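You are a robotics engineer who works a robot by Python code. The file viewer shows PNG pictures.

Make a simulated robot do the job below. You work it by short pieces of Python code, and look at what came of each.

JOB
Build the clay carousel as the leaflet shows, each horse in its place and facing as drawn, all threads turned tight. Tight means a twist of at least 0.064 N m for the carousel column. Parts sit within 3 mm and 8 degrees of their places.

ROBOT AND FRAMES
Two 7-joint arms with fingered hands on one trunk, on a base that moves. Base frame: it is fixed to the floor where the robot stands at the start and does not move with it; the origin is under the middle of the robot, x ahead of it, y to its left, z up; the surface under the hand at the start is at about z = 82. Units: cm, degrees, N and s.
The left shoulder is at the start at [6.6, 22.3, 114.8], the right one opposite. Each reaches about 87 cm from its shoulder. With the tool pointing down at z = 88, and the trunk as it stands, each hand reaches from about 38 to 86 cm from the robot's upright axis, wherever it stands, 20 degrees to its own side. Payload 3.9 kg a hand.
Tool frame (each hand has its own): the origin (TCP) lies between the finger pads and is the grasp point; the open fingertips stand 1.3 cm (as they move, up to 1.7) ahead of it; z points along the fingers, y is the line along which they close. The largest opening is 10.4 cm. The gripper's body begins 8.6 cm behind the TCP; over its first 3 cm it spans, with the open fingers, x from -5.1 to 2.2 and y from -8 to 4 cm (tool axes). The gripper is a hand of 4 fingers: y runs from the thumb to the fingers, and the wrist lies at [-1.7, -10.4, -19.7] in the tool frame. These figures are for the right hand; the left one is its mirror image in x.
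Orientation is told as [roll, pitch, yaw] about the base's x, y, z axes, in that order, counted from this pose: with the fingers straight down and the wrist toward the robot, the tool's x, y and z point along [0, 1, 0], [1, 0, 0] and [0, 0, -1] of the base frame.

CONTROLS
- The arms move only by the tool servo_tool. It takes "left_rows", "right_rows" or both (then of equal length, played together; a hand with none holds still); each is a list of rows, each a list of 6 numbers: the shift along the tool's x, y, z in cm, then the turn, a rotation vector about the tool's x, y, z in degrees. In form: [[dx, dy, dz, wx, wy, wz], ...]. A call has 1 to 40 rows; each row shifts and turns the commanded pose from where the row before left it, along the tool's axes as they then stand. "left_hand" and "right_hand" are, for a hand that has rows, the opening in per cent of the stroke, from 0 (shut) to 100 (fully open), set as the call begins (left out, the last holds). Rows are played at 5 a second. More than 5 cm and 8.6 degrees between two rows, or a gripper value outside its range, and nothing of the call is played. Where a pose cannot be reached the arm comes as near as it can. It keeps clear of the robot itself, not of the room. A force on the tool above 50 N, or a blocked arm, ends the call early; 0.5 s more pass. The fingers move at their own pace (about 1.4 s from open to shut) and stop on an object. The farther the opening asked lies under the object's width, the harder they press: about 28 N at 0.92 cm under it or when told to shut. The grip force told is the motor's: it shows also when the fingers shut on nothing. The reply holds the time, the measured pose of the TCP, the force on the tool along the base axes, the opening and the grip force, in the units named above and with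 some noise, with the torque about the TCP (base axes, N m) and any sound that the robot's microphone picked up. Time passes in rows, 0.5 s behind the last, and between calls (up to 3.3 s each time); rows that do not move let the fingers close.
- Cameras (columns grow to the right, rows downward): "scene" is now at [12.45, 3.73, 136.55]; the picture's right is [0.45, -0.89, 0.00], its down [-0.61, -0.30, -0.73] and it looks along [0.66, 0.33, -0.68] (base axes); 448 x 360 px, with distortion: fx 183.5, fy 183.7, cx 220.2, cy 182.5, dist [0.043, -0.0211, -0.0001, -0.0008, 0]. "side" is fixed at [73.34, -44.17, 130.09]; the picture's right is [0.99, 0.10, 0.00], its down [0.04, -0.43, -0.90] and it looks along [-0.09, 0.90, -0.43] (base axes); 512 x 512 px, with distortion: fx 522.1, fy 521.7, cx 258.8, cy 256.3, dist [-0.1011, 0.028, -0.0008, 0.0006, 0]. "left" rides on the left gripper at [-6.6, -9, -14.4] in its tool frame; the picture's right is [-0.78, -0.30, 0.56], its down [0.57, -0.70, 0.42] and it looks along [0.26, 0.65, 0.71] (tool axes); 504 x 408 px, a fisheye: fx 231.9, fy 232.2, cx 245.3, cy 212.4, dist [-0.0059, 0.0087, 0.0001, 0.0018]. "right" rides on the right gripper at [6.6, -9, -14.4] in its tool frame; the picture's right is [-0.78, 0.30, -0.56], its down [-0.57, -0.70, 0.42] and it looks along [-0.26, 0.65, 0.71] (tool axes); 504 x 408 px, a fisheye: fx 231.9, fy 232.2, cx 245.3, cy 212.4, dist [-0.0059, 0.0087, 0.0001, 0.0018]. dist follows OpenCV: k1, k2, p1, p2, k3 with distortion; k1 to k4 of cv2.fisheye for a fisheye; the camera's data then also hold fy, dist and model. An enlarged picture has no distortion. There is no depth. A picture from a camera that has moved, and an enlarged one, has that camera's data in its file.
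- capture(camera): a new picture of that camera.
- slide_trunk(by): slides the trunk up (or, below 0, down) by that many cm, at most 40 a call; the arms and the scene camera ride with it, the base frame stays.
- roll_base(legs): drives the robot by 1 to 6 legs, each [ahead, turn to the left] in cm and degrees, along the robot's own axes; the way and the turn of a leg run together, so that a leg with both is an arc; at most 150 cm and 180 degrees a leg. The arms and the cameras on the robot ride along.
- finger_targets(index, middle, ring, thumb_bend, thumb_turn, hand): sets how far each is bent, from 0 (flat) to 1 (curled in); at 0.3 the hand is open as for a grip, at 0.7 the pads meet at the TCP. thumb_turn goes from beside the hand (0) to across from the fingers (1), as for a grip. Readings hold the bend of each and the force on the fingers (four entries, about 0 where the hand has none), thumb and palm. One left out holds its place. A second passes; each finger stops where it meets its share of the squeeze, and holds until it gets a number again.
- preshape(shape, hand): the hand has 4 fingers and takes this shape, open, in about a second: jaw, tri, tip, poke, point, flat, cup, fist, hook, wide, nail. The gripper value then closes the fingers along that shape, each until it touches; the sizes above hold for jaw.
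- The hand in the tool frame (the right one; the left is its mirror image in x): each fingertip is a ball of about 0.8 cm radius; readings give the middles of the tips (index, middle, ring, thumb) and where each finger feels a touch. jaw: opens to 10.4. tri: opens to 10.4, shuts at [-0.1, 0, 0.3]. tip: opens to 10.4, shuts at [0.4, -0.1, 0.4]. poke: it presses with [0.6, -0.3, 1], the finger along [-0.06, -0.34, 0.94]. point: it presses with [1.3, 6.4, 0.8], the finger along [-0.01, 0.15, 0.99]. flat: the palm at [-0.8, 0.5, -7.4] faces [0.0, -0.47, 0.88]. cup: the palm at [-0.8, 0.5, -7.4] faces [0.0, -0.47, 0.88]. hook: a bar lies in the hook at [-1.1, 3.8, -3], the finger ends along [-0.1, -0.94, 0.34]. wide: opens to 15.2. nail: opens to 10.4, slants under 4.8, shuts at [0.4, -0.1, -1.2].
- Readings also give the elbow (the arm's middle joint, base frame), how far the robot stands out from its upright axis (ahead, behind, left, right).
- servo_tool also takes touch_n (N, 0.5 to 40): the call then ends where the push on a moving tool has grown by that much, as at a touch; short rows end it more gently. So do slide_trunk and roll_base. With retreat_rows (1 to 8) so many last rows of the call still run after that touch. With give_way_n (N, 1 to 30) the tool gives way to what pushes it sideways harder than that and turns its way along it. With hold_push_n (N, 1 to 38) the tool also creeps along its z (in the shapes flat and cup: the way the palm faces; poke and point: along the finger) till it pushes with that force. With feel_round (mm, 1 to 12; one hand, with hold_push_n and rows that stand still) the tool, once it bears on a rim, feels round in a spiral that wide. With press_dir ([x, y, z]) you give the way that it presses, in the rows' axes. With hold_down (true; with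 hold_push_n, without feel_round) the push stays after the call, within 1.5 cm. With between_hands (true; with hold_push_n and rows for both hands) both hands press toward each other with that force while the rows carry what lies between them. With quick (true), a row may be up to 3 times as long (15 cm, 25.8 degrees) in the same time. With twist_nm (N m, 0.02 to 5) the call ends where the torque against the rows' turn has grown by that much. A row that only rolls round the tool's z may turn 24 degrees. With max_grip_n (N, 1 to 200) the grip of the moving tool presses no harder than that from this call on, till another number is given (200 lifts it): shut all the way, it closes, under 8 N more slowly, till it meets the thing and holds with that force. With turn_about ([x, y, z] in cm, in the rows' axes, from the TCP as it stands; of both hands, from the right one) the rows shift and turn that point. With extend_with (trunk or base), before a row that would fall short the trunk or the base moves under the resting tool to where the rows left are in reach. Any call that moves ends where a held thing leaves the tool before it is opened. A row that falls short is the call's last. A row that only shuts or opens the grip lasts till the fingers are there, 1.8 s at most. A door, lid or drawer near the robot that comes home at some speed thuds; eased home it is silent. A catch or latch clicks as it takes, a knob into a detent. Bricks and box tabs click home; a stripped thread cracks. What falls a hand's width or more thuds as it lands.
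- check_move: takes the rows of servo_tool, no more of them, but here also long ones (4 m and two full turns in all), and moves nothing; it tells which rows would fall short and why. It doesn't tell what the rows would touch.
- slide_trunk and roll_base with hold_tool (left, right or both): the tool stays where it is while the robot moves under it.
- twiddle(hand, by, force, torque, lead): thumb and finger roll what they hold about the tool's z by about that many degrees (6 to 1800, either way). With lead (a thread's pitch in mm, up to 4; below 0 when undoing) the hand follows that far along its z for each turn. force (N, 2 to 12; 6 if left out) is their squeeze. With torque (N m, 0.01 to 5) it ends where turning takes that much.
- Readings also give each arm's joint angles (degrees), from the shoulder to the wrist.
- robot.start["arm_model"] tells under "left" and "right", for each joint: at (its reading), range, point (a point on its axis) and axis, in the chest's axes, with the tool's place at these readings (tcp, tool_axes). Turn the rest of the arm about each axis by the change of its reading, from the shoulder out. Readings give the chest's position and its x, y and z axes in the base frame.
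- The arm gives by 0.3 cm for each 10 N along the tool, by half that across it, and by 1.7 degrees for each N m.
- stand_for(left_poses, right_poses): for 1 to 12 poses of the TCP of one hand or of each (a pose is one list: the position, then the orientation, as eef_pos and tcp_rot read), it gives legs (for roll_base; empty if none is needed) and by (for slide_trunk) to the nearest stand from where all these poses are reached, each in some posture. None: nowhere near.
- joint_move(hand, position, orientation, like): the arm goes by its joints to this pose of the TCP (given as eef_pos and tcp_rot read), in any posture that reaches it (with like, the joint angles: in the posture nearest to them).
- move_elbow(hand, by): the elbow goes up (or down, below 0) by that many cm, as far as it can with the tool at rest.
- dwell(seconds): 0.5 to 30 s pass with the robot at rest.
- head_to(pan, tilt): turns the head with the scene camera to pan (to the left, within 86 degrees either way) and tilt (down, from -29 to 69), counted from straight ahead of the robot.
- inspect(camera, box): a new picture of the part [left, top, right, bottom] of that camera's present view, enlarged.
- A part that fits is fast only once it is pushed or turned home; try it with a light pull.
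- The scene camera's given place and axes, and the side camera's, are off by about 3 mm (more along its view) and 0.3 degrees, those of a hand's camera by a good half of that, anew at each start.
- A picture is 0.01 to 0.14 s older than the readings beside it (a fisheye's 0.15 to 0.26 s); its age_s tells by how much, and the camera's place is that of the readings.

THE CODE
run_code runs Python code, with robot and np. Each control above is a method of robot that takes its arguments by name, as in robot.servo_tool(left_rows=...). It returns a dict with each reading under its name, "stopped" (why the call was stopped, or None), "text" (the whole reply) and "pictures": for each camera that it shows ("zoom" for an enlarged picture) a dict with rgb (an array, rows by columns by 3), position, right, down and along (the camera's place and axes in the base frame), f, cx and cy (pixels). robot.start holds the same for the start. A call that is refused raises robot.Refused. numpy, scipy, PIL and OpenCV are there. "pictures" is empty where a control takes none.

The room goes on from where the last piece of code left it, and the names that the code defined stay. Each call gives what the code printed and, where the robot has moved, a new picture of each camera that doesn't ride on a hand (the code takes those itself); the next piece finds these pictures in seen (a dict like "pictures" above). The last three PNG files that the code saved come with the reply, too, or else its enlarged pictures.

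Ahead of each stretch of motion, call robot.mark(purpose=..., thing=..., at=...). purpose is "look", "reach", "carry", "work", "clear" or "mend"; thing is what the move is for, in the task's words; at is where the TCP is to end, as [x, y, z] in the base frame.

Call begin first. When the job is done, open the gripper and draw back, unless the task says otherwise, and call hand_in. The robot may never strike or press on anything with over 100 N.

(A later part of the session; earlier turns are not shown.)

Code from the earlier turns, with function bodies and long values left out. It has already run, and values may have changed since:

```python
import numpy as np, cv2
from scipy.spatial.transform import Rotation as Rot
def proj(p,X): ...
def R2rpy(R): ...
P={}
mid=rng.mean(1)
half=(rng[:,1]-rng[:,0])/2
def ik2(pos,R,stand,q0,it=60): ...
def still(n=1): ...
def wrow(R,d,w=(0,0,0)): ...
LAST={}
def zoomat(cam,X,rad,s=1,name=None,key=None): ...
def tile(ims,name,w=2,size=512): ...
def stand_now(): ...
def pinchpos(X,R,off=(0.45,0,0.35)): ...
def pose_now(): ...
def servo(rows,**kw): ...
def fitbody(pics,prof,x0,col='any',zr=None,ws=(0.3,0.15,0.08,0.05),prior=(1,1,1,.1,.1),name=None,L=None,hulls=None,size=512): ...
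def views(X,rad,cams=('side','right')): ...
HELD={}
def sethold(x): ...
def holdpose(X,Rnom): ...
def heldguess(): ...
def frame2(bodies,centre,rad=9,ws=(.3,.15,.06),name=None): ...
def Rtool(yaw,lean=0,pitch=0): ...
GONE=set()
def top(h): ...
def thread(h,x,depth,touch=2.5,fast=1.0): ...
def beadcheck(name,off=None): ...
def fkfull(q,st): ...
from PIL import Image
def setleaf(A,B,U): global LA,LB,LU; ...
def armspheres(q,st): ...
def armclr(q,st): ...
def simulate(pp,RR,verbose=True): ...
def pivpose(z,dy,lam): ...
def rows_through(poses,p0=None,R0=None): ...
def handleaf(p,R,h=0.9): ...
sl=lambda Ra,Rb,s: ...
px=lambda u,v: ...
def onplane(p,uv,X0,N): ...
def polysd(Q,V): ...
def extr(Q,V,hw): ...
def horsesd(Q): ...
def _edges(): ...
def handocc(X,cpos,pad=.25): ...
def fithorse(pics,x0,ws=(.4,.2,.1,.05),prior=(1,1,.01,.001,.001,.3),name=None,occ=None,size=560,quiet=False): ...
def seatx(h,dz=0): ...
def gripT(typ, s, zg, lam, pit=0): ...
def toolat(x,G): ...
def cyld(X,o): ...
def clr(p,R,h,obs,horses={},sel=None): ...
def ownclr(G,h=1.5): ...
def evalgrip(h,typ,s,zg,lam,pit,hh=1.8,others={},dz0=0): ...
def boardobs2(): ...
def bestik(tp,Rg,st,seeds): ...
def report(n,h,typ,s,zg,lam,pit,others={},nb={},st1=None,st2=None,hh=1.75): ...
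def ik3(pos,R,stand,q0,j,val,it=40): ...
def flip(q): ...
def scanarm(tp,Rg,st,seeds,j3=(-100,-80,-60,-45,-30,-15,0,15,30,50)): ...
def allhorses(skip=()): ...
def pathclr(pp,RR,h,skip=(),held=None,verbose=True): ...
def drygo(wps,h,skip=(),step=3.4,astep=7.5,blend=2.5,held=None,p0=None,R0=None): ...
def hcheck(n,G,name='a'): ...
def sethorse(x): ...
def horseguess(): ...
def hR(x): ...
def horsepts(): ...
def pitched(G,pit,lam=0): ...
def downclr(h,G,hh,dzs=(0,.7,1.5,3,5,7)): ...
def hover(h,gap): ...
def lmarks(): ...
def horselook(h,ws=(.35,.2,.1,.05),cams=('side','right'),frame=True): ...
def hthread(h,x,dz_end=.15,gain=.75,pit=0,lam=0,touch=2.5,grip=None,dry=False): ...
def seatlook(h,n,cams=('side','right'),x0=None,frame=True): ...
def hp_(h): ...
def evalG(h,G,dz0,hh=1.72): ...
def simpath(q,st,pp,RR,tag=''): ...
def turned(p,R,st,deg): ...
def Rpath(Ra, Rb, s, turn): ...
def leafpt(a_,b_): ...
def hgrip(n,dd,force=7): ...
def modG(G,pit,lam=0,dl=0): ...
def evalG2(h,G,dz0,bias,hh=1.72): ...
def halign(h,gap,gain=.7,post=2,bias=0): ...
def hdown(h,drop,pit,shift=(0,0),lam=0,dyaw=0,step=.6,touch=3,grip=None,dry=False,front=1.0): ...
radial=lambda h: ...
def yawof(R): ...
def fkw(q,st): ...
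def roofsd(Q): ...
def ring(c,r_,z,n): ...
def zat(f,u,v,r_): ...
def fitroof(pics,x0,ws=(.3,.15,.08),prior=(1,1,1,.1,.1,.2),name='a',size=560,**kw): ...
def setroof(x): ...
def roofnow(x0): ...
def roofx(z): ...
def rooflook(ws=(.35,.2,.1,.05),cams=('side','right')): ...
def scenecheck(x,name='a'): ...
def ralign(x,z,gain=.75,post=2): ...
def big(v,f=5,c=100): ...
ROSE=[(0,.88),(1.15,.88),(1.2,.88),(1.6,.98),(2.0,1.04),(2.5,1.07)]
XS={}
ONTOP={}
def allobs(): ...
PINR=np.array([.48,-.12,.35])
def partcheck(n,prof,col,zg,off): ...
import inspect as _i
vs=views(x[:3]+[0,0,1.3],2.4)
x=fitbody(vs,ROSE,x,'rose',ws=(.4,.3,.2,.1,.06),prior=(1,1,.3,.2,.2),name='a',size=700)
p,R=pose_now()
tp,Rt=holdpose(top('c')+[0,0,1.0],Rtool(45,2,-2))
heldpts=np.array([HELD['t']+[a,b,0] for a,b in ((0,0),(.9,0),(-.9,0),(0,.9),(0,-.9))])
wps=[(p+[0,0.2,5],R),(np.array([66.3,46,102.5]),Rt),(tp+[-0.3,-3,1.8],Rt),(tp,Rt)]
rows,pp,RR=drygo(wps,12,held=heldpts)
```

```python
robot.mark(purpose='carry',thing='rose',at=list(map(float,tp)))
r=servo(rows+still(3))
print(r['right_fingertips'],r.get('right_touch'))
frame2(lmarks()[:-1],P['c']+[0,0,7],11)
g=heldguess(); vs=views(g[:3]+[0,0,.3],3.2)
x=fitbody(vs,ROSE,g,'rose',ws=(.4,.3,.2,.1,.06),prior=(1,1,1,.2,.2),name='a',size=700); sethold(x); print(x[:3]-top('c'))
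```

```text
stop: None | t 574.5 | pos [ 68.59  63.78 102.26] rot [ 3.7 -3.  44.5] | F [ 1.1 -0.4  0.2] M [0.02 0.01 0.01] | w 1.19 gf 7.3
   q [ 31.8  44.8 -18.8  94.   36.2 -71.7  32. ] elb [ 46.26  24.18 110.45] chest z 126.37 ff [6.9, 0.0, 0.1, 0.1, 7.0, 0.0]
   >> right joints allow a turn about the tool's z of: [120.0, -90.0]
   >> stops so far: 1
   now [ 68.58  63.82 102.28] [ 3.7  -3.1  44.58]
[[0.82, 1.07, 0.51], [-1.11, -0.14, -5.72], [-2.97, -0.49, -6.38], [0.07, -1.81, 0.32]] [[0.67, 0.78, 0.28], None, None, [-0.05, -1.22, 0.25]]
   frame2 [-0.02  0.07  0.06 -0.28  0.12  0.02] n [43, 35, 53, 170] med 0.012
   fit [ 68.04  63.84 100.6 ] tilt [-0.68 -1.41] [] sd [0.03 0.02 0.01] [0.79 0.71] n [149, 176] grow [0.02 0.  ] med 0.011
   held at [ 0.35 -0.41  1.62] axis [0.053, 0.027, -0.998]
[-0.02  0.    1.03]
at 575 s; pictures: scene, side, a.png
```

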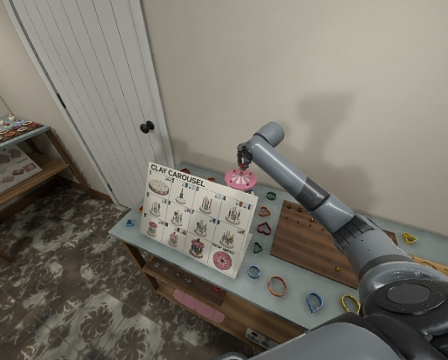

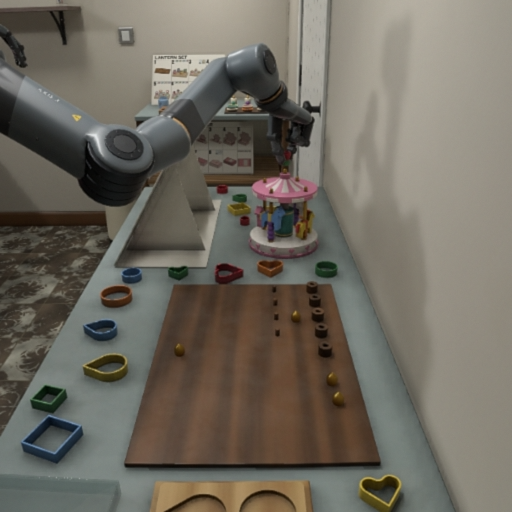

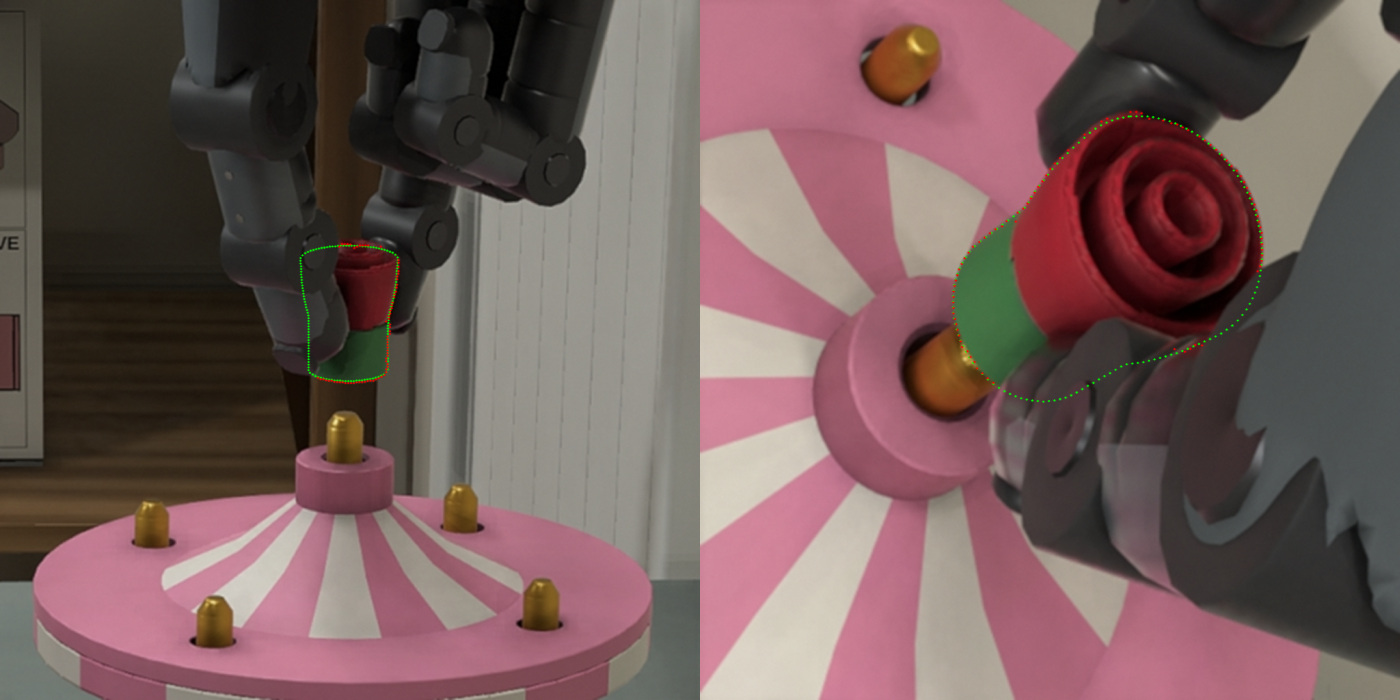

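```python
print([ (k, v if not hasattr(v,'shape') or v.size<12 else v.shape) for k,v in vs[0].items()])
PINP=[(0,.4),(.62,.4),(1.0,.22)]
vs=views(top('c')+[0,0,-.2],1.8)
def drawc(q,cs,size=700):
    im=Image.fromarray(q['rgb']).resize((size,size*q['rgb'].shape[0]//q['rgb'].shape[1]),Image.LANCZOS); s=size/q['rgb'].shape[1]
    from PIL import ImageDraw; D=ImageDraw.Draw(im)
    for c,rad,col in cs:
        a=np.linspace(0,2*np.pi,40,endpoint=False); U=proj(q,np.array(c)+rad*np.c_[np.cos(a),np.sin(a),0*a])
        for u,v in U: u=(u+.5)*s; v=(v+.5)*s; D.ellipse([u-1,v-1,u+1,v+1],fill=col)
    return np.array(im)
cs=[(top('c'),.2,'cyan'),(top('c')-[0,0,.35],.4,'cyan'),(top('c')-[0,0,1.0],.4,'cyan'),(top('c')-[0,0,1.0],1.1,'blue'),(x[:3],.88,'yellow')]
tile([drawc(q,cs) for q in vs],'a',size=700,w=2)
```

```text
[('position', array([ 73.15, -43.78, 129.92])), ('right', array([1. , 0.1, 0. ])), ('down', array([ 0.04, -0.42, -0.9 ])), ('along', array([-0.09,  0.9 , -0.43])), ('f', 3616.2), ('cx', 69.7), ('cy', 909.6), ('age_s', 0.105), ('rgb', (512, 512, 3)), ('fixed', True)]
at 575 s; pictures: a.png
```

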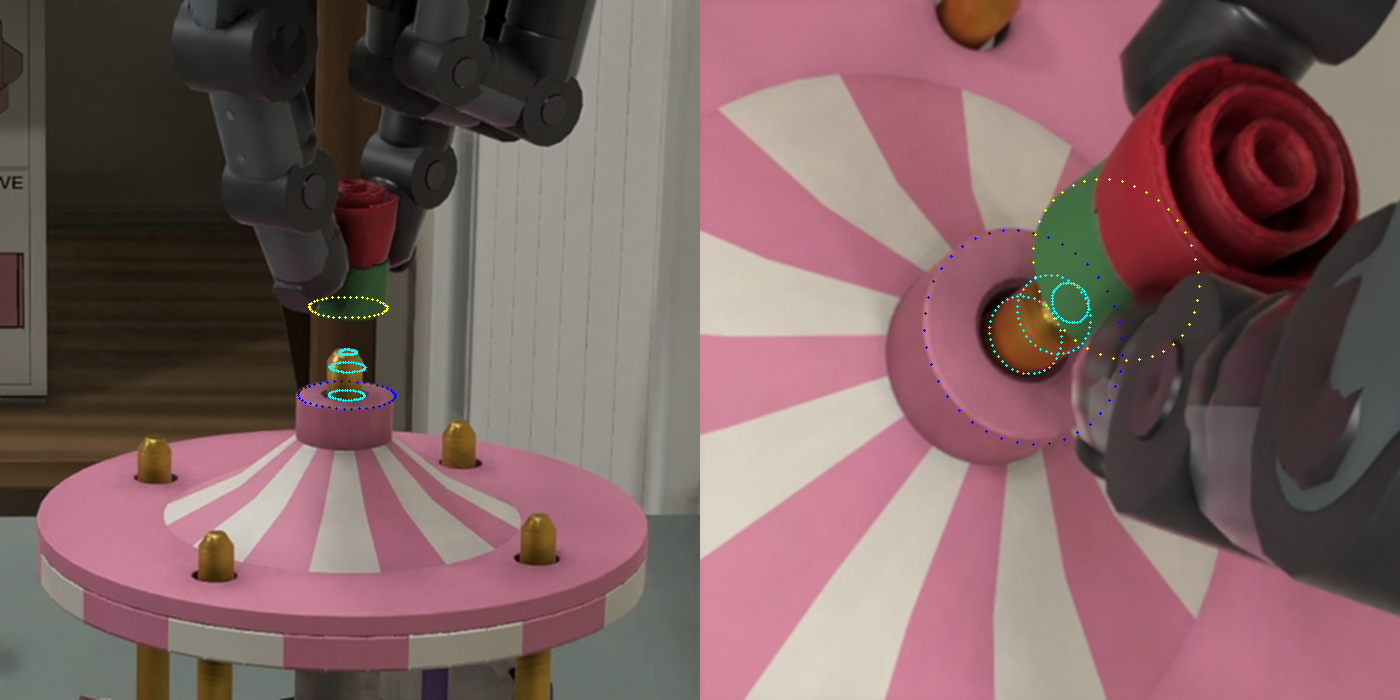

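```python
TOFF=np.array([-0.05,0,0])
p,R=pose_now(); d=top('c')+TOFF-x[:3]
tp,Rt=holdpose(top('c')+TOFF+[0,0,0.35],R)
w=np.degrees(Rot.from_matrix(R.T@Rt).as_rotvec())*0.7
Rn=R@Rot.from_rotvec(np.radians(w)).as_matrix()
tp=top('c')+TOFF+[0,0,0.35]-Rn@HELD['t']
dd=tp-p; print(dd,w)
rows=[list(R.T@(dd*[1,1,.5]))+list(w), wrow(Rn,dd*[0,0,.5])]+[wrow(Rn,[0,0,-.2])]*8
robot.mark(purpose='carry',thing='rose',at=list(map(float,tp-[0,0,1.35])))
r=servo(rows,touch_n=4); print(r['right_fingertips'],r.get('right_touch'),r['text'][-300:])
def heldlook(prof,col,rad=2.6,ws=(.3,.2,.1,.06),h='c',seat=98.56,prior=(1,1,1,.2,.2)):
    frame2(lmarks()[:-1],P['c']+[0,0,7],11)
    g=heldguess(); vs=views(g[:3]+[0,0,.6],rad)
    x=fitbody(vs,prof,g,col,ws=ws,prior=prior,name='a',size=700); sethold(x); print('   off axis',(x[:2]-top(h)[:2]-TOFF[:2]).round(2),'over seat %.2f'%(x[2]-seat)); return x
x=heldlook(ROSE,'rose')
```

```text
[-0.02  0.03 -0.68] [ 1.03 -0.37  0.04]
stop: stopped in row 8 (right hand): the force on the tool changed by as much as was asked; the commanded pose now lies on the row's line, as far along as the tool got | t 576.5 | pos [ 68.68  63.99 101.07] rot [ 3.4 -1.9 44.7] | F [-0.3 -1.6  0.3] M [-0.03  0.01  0.  ] | w 1.2 gf 7.0
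   q [ 32.5  44.  -19.8  91.7  36.1 -71.3  31.4] elb [ 46.17  24.99 110.41] chest z 126.37 ff [6.5, 0.0, 0.0, 0.1, 8.0, 0.0]
   >> right joints allow a turn about the tool's z of: [120.0, -90.0]
   >> stops so far: 1
   >> stopped in row 8 (right hand): the force on the tool changed by as much as was asked; the commanded pose now lies on the row's line, as far along as the tool got
   now [ 68.65  63.95 101.05] [ 3.42 -1.9  44.66]
[[0.82, 1.07, 0.51], [-1.11, -0.14, -5.72], [-2.97, -0.49, -6.38], [-0.08, -1.94, 0.31]] [[0.66, 0.58, 0.34], None, None, [0.03, -1.18, 0.16]] .37]
chest axes: [[0.6608, 0.7506, 0.0004], [-0.7506, 0.6608, 0.0], [-0.0003, -0.0003, 1.0]]
head pan, tilt: [-18.0, 42.1]
stops so far: 1
stopped in row 8 (right hand): the force on the tool changed by as much as was asked; the commanded pose now lies on the row's line, as far along as the tool got
   frame2 [ 0.03 -0.05  0.15 -0.06  0.2   0.1 ] n [42, 37, 55, 159] med 0.011
   fit [68.03 63.88 99.53] tilt [2.93 2.08] [] sd [0.02 0.02 0.02] [0.66 0.78] n [100, 173] grow [ 0.04 -0.01] med 0.006
   held at [ 0.37 -0.62  1.48] axis [0.048, 0.096, -0.994]
   off axis [0.01 0.04] over seat 0.97
at 577 s; pictures: scene, side, a.png
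```

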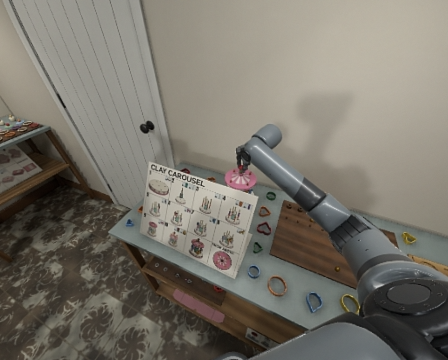

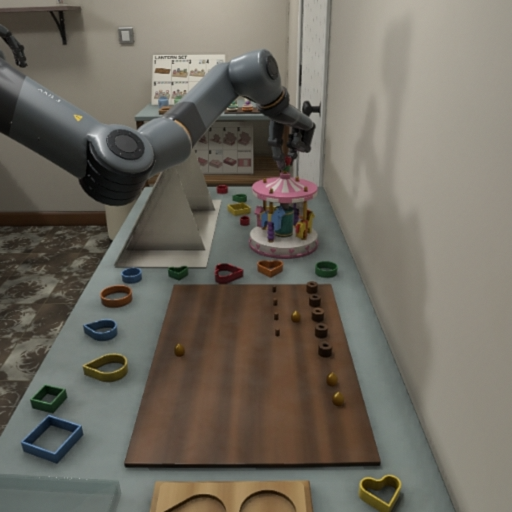

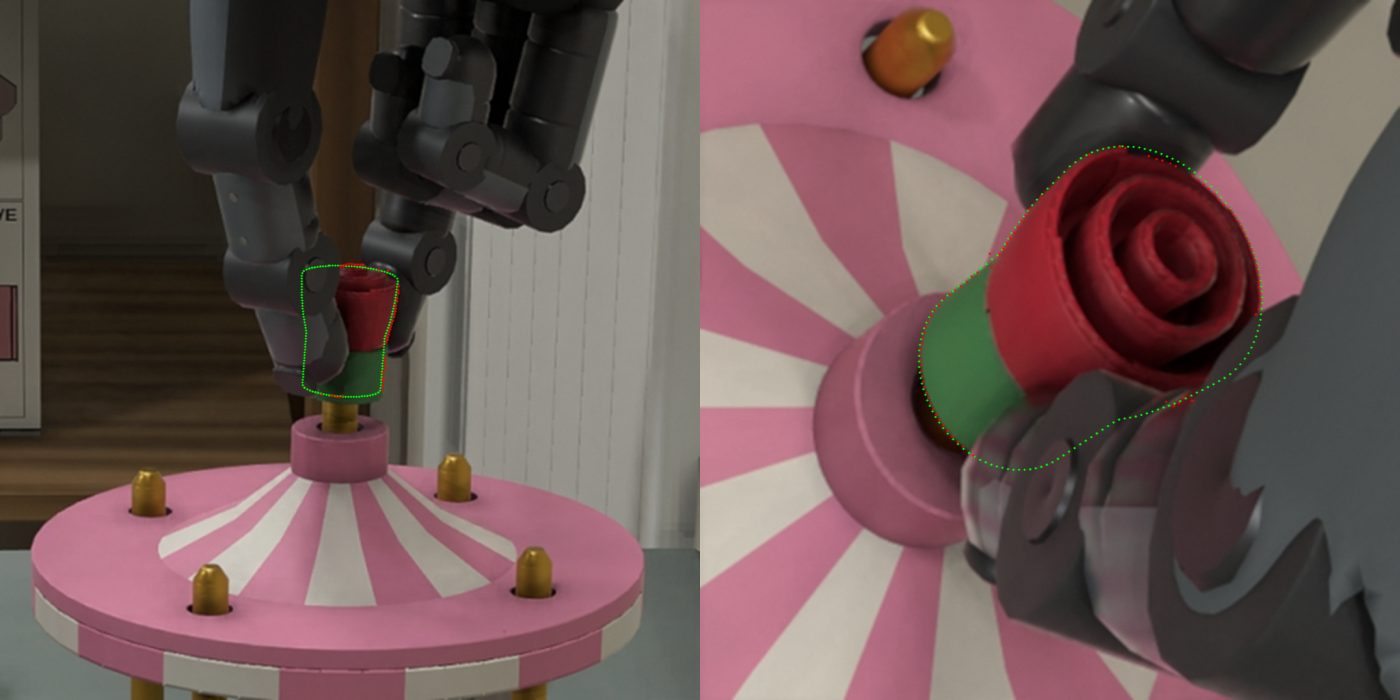

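```python
p,R=pose_now()
robot.mark(purpose='work',thing='rose',at=list(map(float,p+[-.08,-.12,-1.0])))
rows=[wrow(R,[-.07,-.1,-.05])]+[wrow(R,[0,0,-.15])]*8
r=servo(rows,touch_n=6); print(r['right_fingertips'],r.get('right_touch'),[l for l in r['text'].split('\n') if 'sound' in l or 'heard' in l])
x=heldlook(ROSE,'rose')
```

```text
stop: stopped in row 9 (right hand): the force on the tool changed by as much as was asked; the commanded pose now lies on the row's line, as far along as the tool got | t 579.2 | pos [ 68.61  63.86 100.25] rot [ 3.6 -2.4 44.6] | F [-1.  -1.   1.9] M [ 0.01  0.02 -0.01] | w 1.24 gf 7.4
   q [ 31.4  43.7 -19.9  91.9  35.4 -70.2  31.6] elb [ 45.84  24.58 110.  ] chest z 126.37 ff [6.5, 0.0, 0.1, 0.0, 8.1, 0.0]
   >> right joints allow a turn about the tool's z of: [120.0, -90.0]
   >> heard: snap
   >> stops so far: 1
   >> stopped in row 9 (right hand): the force on the tool changed by as much as was asked; the commanded pose now lies on the row's line, as far along as the tool got
   now [ 68.61  63.84 100.26] [ 3.55 -2.35 44.56]
[[0.83, 1.02, 0.36], [-1.11, -0.14, -5.72], [-2.97, -0.49, -6.38], [-0.08, -1.94, 0.31]] [[0.73, 0.5, 0.33], None, None, [0.11, -1.33, 0.15]] ['heard: snap']
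   frame2 [-0.04 -0.01  0.05 -0.03  0.1  -0.  ] n [41, 37, 54, 163] med 0.014
   fit [68.05 63.82 98.73] tilt [-2.09 -0.12] [] sd [0.02 0.03 0.01] [0.81 0.88] n [142, 166] grow [0.02 0.  ] med 0.012
   held at [ 0.3  -0.49  1.51] axis [0.084, 0.013, -0.996]
   off axis [ 0.04 -0.02] over seat 0.17
at 579 s; pictures: scene, side, a.png
```

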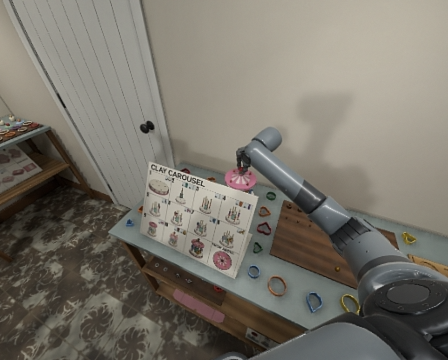

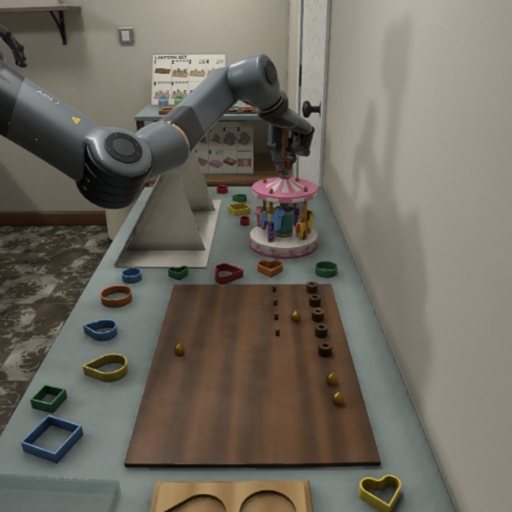

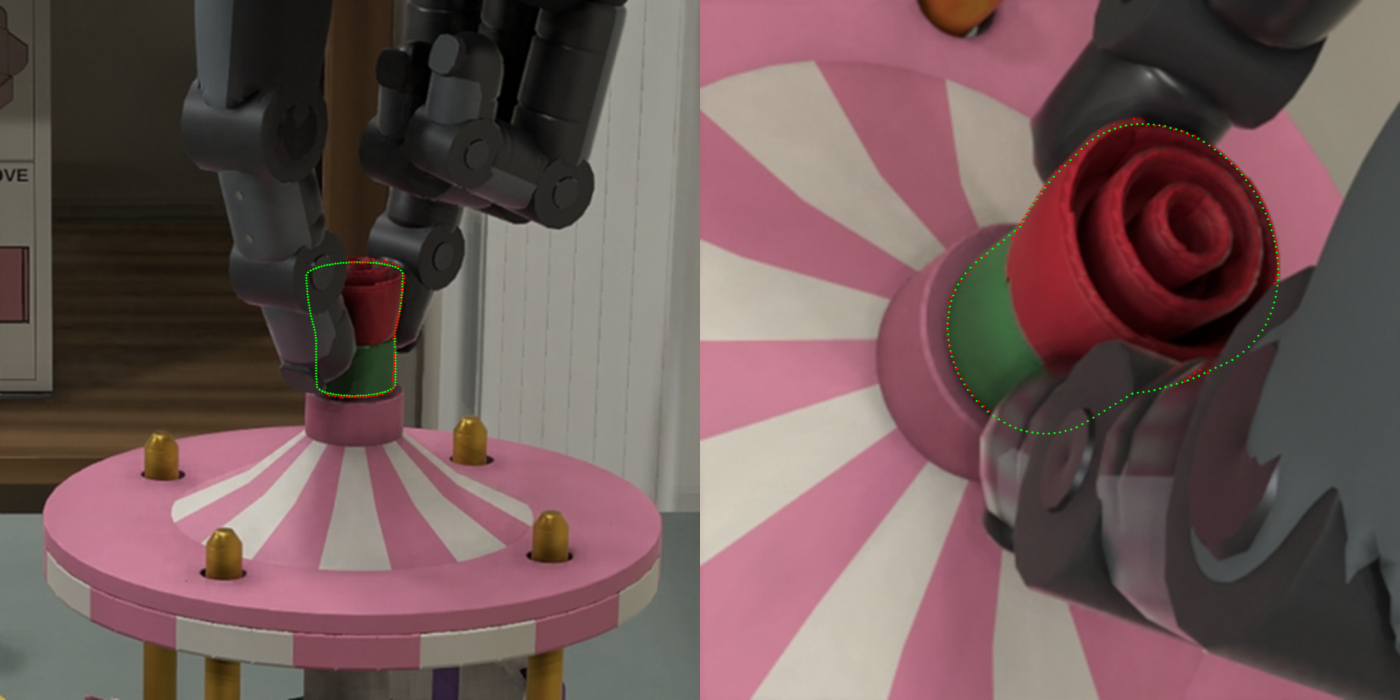

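```python
p,R=pose_now()
robot.mark(purpose='work',thing='rose',at=list(map(float,p+[0,0,-.2])))
r=servo([wrow(R,[0,0,-.1])]*5,touch_n=5.5); print(r['right_fingertips'],r.get('right_touch'))
x=heldlook(ROSE,'rose')
q=zoomat('side',P['c']+[0,0,14.2],1.5); q2=zoomat('scene',P['c']+[0,0,14.2],3); tile([q['rgb'],q2['rgb']],'b',size=700,w=2)
```

```text
stop: None | t 580.3 | pos [ 68.59  63.87 100.21] rot [ 3.5 -2.5 44.6] | F [-1.4 -1.3  6. ] M [-0.02  0.08  0.05] | w 1.24 gf 7.1
   q [ 31.3  43.7 -19.9  91.8  35.3 -69.8  31.5] elb [ 45.84  24.58 110.  ] chest z 126.25 ff [6.1, 0.1, 0.0, 0.0, 8.6, 0.0]
   >> right joints allow a turn about the tool's z of: [110.0, -90.0]
   >> stops so far: 1
   now [ 68.61  63.86 100.17] [ 3.49 -2.51 44.58]
[[0.83, 1.02, 0.36], [-1.11, -0.14, -5.72], [-2.97, -0.49, -6.38], [-0.08, -1.94, 0.31]] [[0.7, 0.53, 0.28], None, None, [0.1, -1.32, 0.12]]
   frame2 [ 0.   -0.04 -0.05 -0.09  0.12  0.06] n [41, 35, 53, 162] med 0.013
   fit [68.04 63.83 98.72] tilt [-1.8  -0.16] [] sd [0.02 0.04 0.01] [0.85 1.11] n [135, 167] grow [ 0.02 -0.  ] med 0.01
   held at [ 0.31 -0.48  1.48] axis [0.08, 0.019, -0.997]
   off axis [ 0.03 -0.01] over seat 0.16
at 580 s; pictures: scene, side, a.png, b.png
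```

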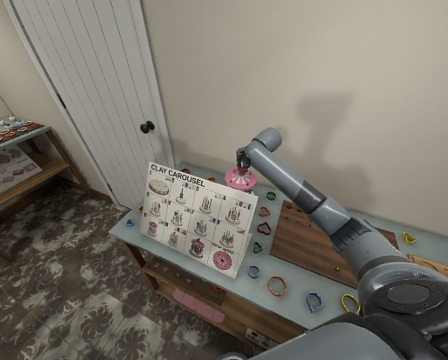

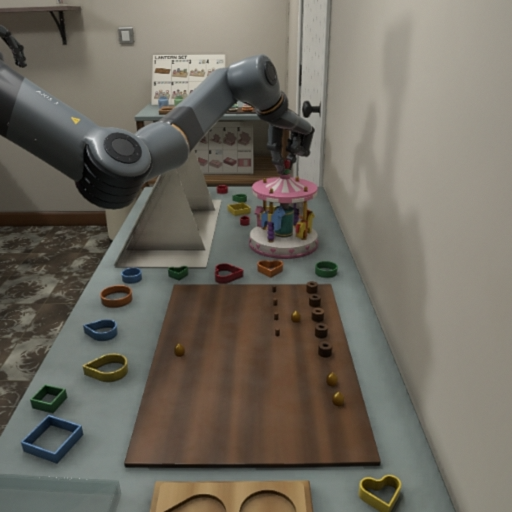

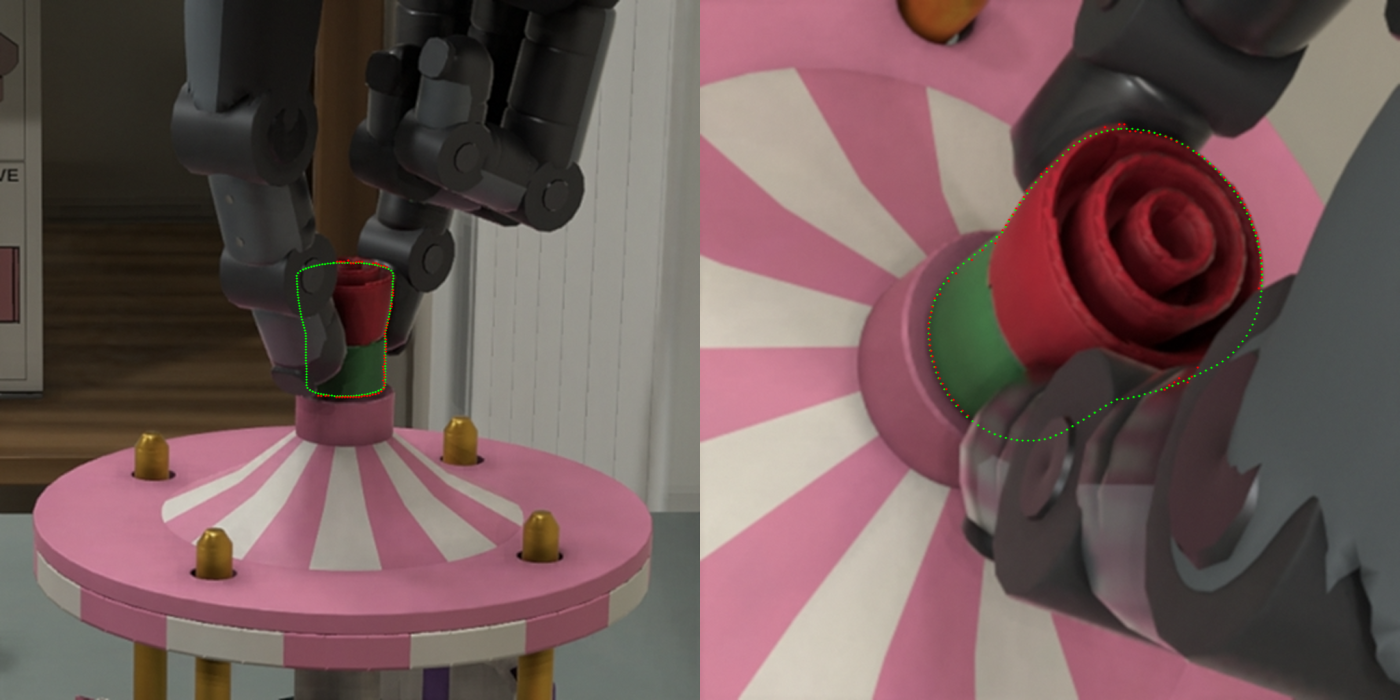

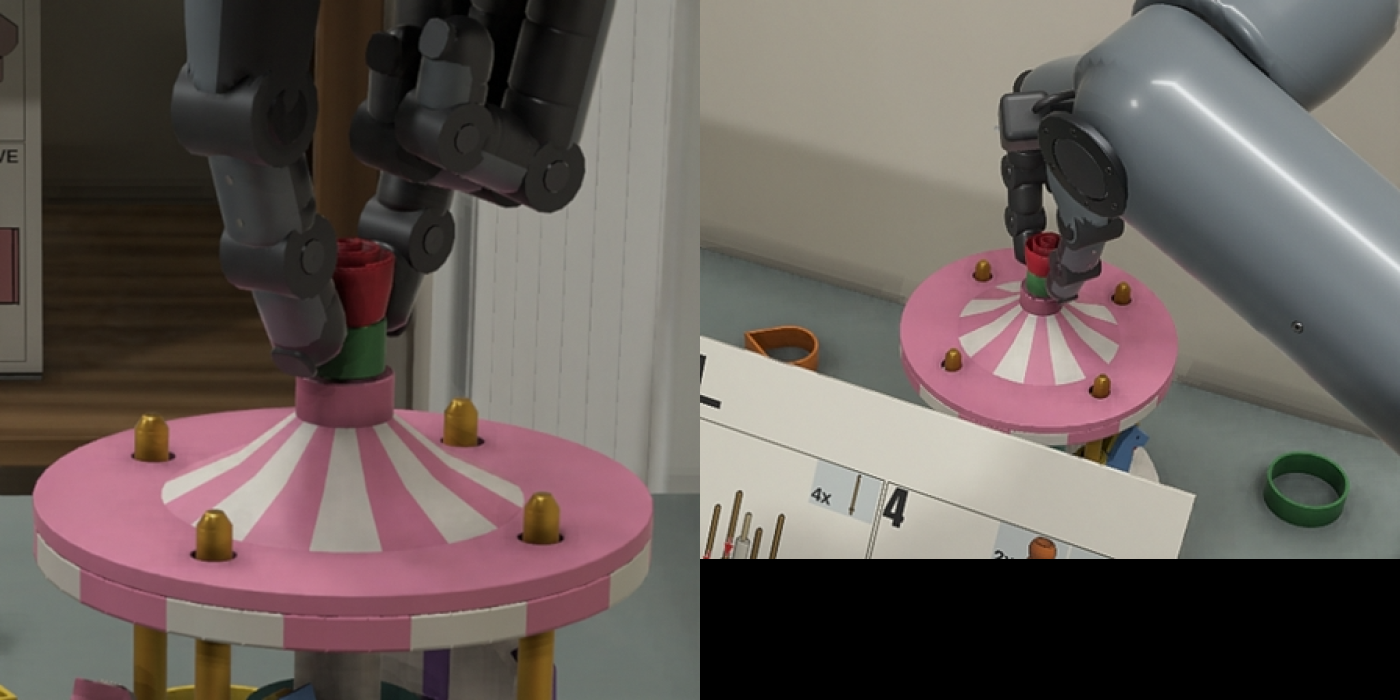

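```python
p,R=pose_now()
robot.mark(purpose='work',thing='rose',at=list(map(float,p+[0,0,.3])))
r=servo([wrow(R,[-.02,-.02,.14])]*3+[wrow(R,[0,0,.06])]*7+still(2),touch_n=8.3); print(r['right_fingertips'],r.get('right_touch'),r.get('right_mean force'))
x=heldlook(ROSE,'rose')
```

```text
stop: None | t 582.9 | pos [ 68.5   63.74 100.35] rot [ 3.5 -2.2 44.7] | F [-0.8  0.5 -4.1] M [ 0.02 -0.02  0.02] | w 1.2 gf 6.4
   q [ 31.2  43.9 -19.7  92.4  35.5 -70.5  31.6] elb [ 45.92  24.4  109.8 ] chest z 126.32 ff [6.7, 0.0, 0.0, 0.0, 7.0, 0.0]
   >> right joints allow a turn about the tool's z of: [120.0, -90.0]
   >> stops so far: 1
   now [ 68.59  63.74 100.39] [ 3.46 -2.22 44.63]
[[0.81, 1.07, 0.48], [-1.11, -0.14, -5.72], [-2.97, -0.49, -6.38], [-0.01, -1.76, 0.28]] [[0.67, 0.6, 0.34], None, None, [0.1, -1.21, 0.16]] [-1.25, 0.59, -3.27]
   frame2 [-0.14  0.03  0.08 -0.1   0.19  0.11] n [43, 37, 54, 165] med 0.014
   fit [68.04 63.79 98.73] tilt [-1.52  0.01] [] sd [0.02 0.03 0.01] [0.83 0.91] n [141, 172] grow [ 0.01 -0.  ] med 0.012
   held at [ 0.34 -0.44  1.59] axis [0.078, 0.021, -0.997]
   off axis [ 0.03 -0.05] over seat 0.17
at 583 s; pictures: scene, side, a.png
```

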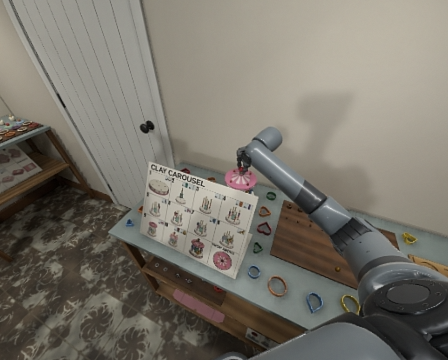

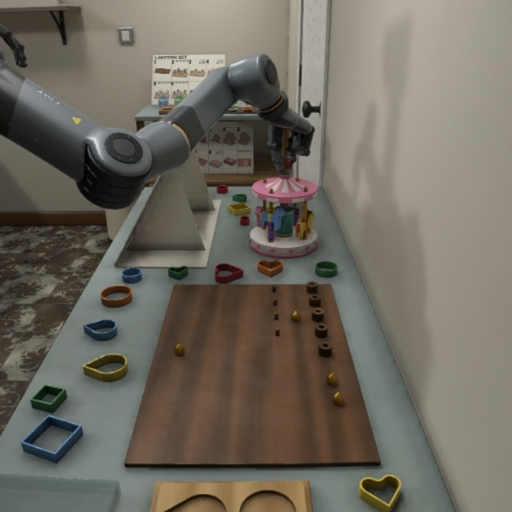

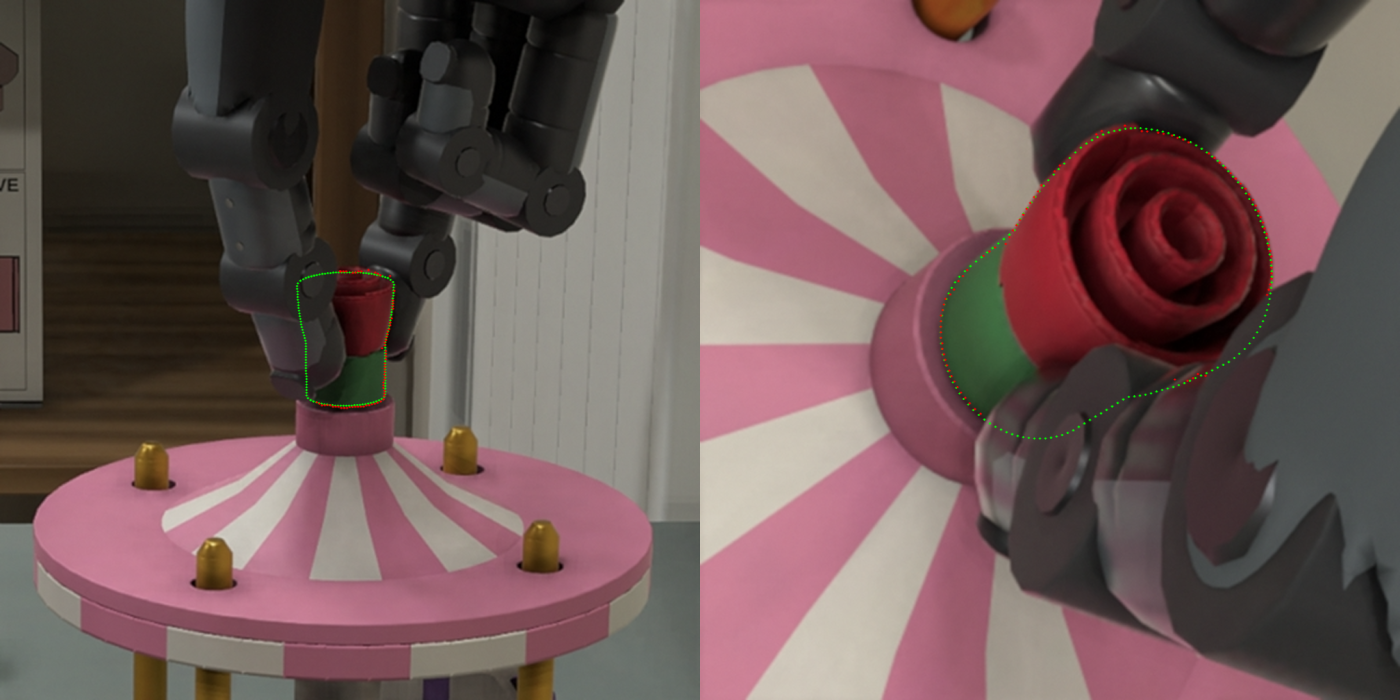

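```python
p,R=pose_now()
robot.mark(purpose='clear',thing='rose',at=list(map(float,p+[0,0,-.1])))
r=servo([wrow(R,[0,0,-.25])]+still(2),right_hand=33); print(r['right_fingertips'])
ONTOP['rose']=(P['c'],1.1,98.56,101.55)
p,R=pose_now()
def finpick(n,yaw,lean=2,pitch=-3,hov=2.2,zt=1.42):
    Rg=Rtool(yaw,lean,pitch); X=XS[n][:3]*[1,1,0]+[0,0,82.9]
    g=pinchpos(X+[0,0,zt-.35],Rg,PINR); return g,g+[0,0,hov],Rg
for yaw in (30,40,50,60):
    g,gh,Rg=finpick('finA',yaw); c=clr(g,Rg,1.65,{k:v for k,v in allobs().items() if k!='finA'}); print(yaw,{k:round(float(c[k]),2) for k in sorted(c,key=c.get)[:4]})
print(list(allobs().keys()))
```

```text
stop: None | t 584.0 | pos [ 68.67  63.71 100.3 ] rot [ 3.6 -2.3 44.6] | F [0.5 0.7 0.5] M [-0.02 -0.01  0.04] | w 2.79 gf 0.0
   q [ 31.2  43.9 -19.6  92.2  35.5 -70.3  31.5] elb [ 45.96  24.59 110.03] chest z 126.32 ff [0.0, 0.0, 0.1, 0.1, 0.0, 0.0]
   >> right joints allow a turn about the tool's z of: [120.0, -90.0]
   >> stops so far: 1
   now [ 68.7   63.73 100.31] [ 3.51 -2.29 44.64]
[[0.9, 2.15, 0.53], [-1.12, -0.28, -5.32], [-3.01, -0.69, -5.95], [-0.06, -2.69, 0.32]]
30 {'board': 0.18, 'cuppole3': 0.35, 'peg2': 1.16, 'peg3': 2.04}
40 {'board': 0.18, 'cuppole3': 0.68, 'peg2': 1.48, 'peg3': 1.92}
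50 {'board': 0.18, 'cuppole3': 1.05, 'peg2': 1.79, 'peg3': 1.9}
60 {'board': 0.18, 'cuppole3': 1.43, 'peg3': 2.0, 'cuppole4': 2.05}
['finA', 'finB', 'finC', 'finD', 'board', 'h1', 'h2', 'h3', 'h4', 'col', 'pin', 'drum', 'beadh1', 'beadh3', 'beadh2', 'beadh4', 'base', 'roofdisc', 'roofcone1', 'roofcone2', 'roofcone3', 'hub', 'peg0', 'peg1', 'peg2', 'peg3', 'cuppole1', 'cuppole2', 'cuppole3', 'cuppole4', 'cupcol', 'rose']
at 584 s; pictures: scene, side
```

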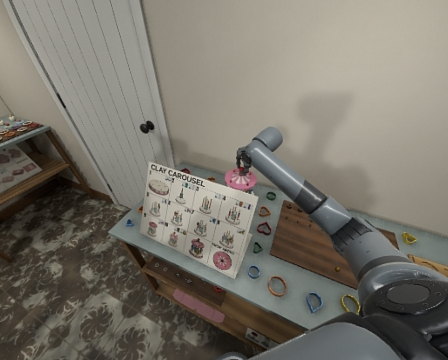

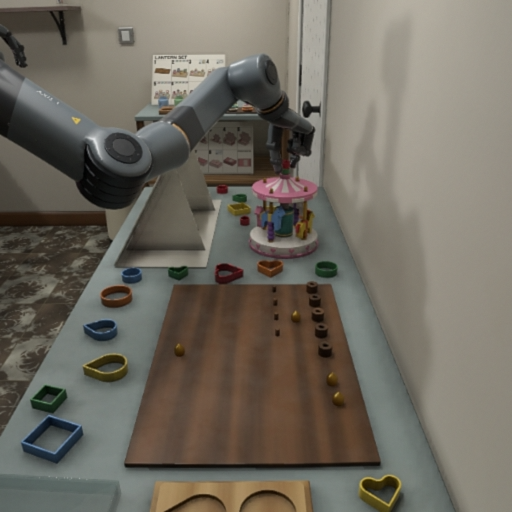

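```python
obs=allobs()
for h in ('h1','h2','h3','h4'):
    print(h)
    for yaw in range(0,100,10):
        Rg=Rtool(yaw,2,-3); g=pinchpos(P[h]*[1,1,0]+[0,0,95.8+1.07],Rg,[.4,-.35,.35])
        o={k:v for k,v in obs.items() if k not in (h,'roofdisc')}
        c=clr(g,Rg,1.65,o); c2=clr(g,Rg,0.9,o)
        st=stand_now(); q,e,pts=ik2(g,Rg,st,np.array(LAST['r']['right_joint angles'],float),30); a=armclr(q,st)
        print('  ',yaw,{k:round(float(c[k]),2) for k in sorted(c,key=c.get)[:2]},'shut',{k:round(float(c2[k]),2) for k in sorted(c2,key=c2.get)[:1]},'leaf %.1f'%a[0],'wall %.1f'%a[2],'err',np.round(e,2),'marg %.0f'%(half-np.abs(q-mid)).min())
```

```text
h1
   0 {'rose': -0.33, 'roofcone1': 0.3} shut {'rose': -0.17} leaf -1.2 wall 23.5 err 0.0 marg 21
   10 {'rose': -0.79, 'pin': 0.42} shut {'rose': -0.54} leaf -1.5 wall 23.1 err 0.0 marg 27
   20 {'rose': -1.39, 'pin': 0.15} shut {'rose': -1.11} leaf -1.7 wall 22.4 err 0.0 marg 33
   30 {'rose': -1.16, 'pin': 0.21} shut {'rose': -1.16} leaf -1.3 wall 21.6 err 0.0 marg 39
   40 {'rose': -0.72, 'pin': 0.39} shut {'rose': -0.73} leaf -0.4 wall 20.6 err 0.0 marg 44
   50 {'rose': -0.43, 'pin': 0.55} shut {'rose': -0.47} leaf 0.8 wall 19.5 err 0.0 marg 49
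   60 {'rose': -0.29, 'pin': 0.62} shut {'rose': -0.34} leaf 2.3 wall 18.2 err 0.0 marg 50
   70 {'rose': -0.29, 'pin': 0.61} shut {'rose': -0.32} leaf 3.9 wall 16.9 err 0.0 marg 52
   80 {'rose': -0.03, 'roofcone1': 0.56} shut {'rose': -0.07} leaf 5.5 wall 15.1 err 0.0 marg 53
   90 {'roofcone1': 0.39, 'rose': 0.44} shut {'rose': 0.41} leaf 7.0 wall 13.1 err 0.0 marg 51
h2
   0 {'roofcone1': 0.38, 'rose': 0.43} shut {'rose': 0.4} leaf -2.4 wall 16.2 err 0.0 marg 31
   10 {'roofcone1': 0.24, 'roofcone2': 0.96} shut {'roofcone1': 0.57} leaf -1.5 wall 15.8 err 0.0 marg 36
   20 {'roofcone1': 0.13, 'rose': 0.58} shut {'roofcone1': 0.55} leaf -0.4 wall 15.2 err 0.0 marg 42
   30 {'roofcone1': 0.07, 'rose': 0.13} shut {'rose': 0.26} leaf 0.9 wall 14.4 err 0.0 marg 47
   40 {'rose': -0.17, 'roofcone1': 0.04} shut {'rose': 0.01} leaf 2.3 wall 13.4 err 0.0 marg 51
   50 {'rose': -0.28, 'roofcone1': 0.04} shut {'rose': -0.08} leaf 3.7 wall 12.2 err 0.0 marg 55
   60 {'rose': -0.19, 'roofcone1': 0.08} shut {'rose': 0.02} leaf 5.3 wall 11.0 err 0.0 marg 56
   70 {'rose': 0.09, 'roofcone1': 0.15} shut {'rose': 0.28} leaf 6.7 wall 9.7 err 0.0 marg 56
   80 {'roofcone1': 0.26, 'rose': 0.52} shut {'rose': 0.67} leaf 7.9 wall 8.0 err 0.0 marg 54
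   90 {'roofcone1': 0.41, 'rose': 1.04} shut {'roofcone1': 0.92} leaf 8.1 wall 6.0 err 0.0 marg 50
h3
   0 {'roofcone1': 0.42, 'rose': 1.05} shut {'roofcone1': 0.93} leaf 0.5 wall 15.1 err 0.0 marg 30
   10 {'roofcone1': 0.6, 'roofcone2': 1.41} shut {'roofcone1': 1.04} leaf 1.7 wall 14.7 err 0.0 marg 36
   20 {'roofcone1': 0.81, 'roofcone2': 1.64} shut {'roofcone1': 1.15} leaf 3.0 wall 14.0 err 0.0 marg 42
   30 {'roofcone1': 1.03, 'roofcone2': 1.89} shut {'roofcone1': 1.27} leaf 4.5 wall 13.2 err 0.0 marg 47
   40 {'roofcone1': 1.25, 'roofcone2': 2.13} shut {'roofcone1': 1.38} leaf 6.0 wall 12.2 err 0.0 marg 51
   50 {'roofcone1': 1.48, 'roofcone2': 2.36} shut {'roofcone1': 1.29} leaf 7.6 wall 11.1 err 0.0 marg 54
   60 {'roofcone1': 1.33, 'roofcone2': 2.17} shut {'roofcone1': 1.09} leaf 9.3 wall 9.8 err 0.0 marg 56
   70 {'roofcone1': 1.02, 'roofcone2': 1.84} shut {'roofcone1': 0.9} leaf 10.9 wall 8.5 err 0.0 marg 55
   80 {'roofcone1': 0.73, 'roofcone2': 1.5} shut {'roofcone1': 0.72} leaf 12.1 wall 6.8 err 0.0 marg 52
   90 {'roofcone1': 0.47, 'roofcone2': 1.17} shut {'roofcone1': 0.57} leaf 12.9 wall 4.9 err 0.0 marg 47
h4
   0 {'roofcone1': 0.46, 'roofcone2': 1.16} shut {'roofcone1': 0.56} leaf -1.8 wall 22.3 err 0.0 marg 21
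   10 {'roofcone1': 0.27, 'roofcone2': 0.86} shut {'roofcone1': 0.44} leaf -1.1 wall 21.9 err 0.0 marg 28
   20 {'roofcone1': 0.15, 'roofcone2': 0.6} shut {'roofcone1': 0.35} leaf -0.2 wall 21.3 err 0.0 marg 35
   30 {'roofcone1': 0.11, 'rose': 0.26} shut {'roofcone1': 0.3} leaf 1.0 wall 20.4 err 0.0 marg 41
   40 {'rose': -0.25, 'roofcone1': 0.11} shut {'rose': 0.15} leaf 2.3 wall 19.4 err 0.0 marg 41
   50 {'rose': -0.53, 'roofcone1': 0.11} shut {'rose': -0.01} leaf 3.9 wall 18.3 err 0.0 marg 41
   60 {'rose': -0.45, 'roofcone1': 0.11} shut {'rose': 0.07} leaf 5.2 wall 17.0 err 0.0 marg 43
   70 {'rose': -0.06, 'roofcone1': 0.11} shut {'rose': 0.34} leaf 6.1 wall 15.7 err 0.0 marg 46
   80 {'rose': -0.24, 'roofcone1': 0.16} shut {'rose': -0.03} leaf 7.3 wall 13.9 err 0.0 marg 50
   90 {'rose': -0.34, 'roofcone1': 0.29} shut {'rose': -0.18} leaf 8.8 wall 12.0 err 0.0 marg 50
at 584 s; pictures: none, as the robot has not moved
```

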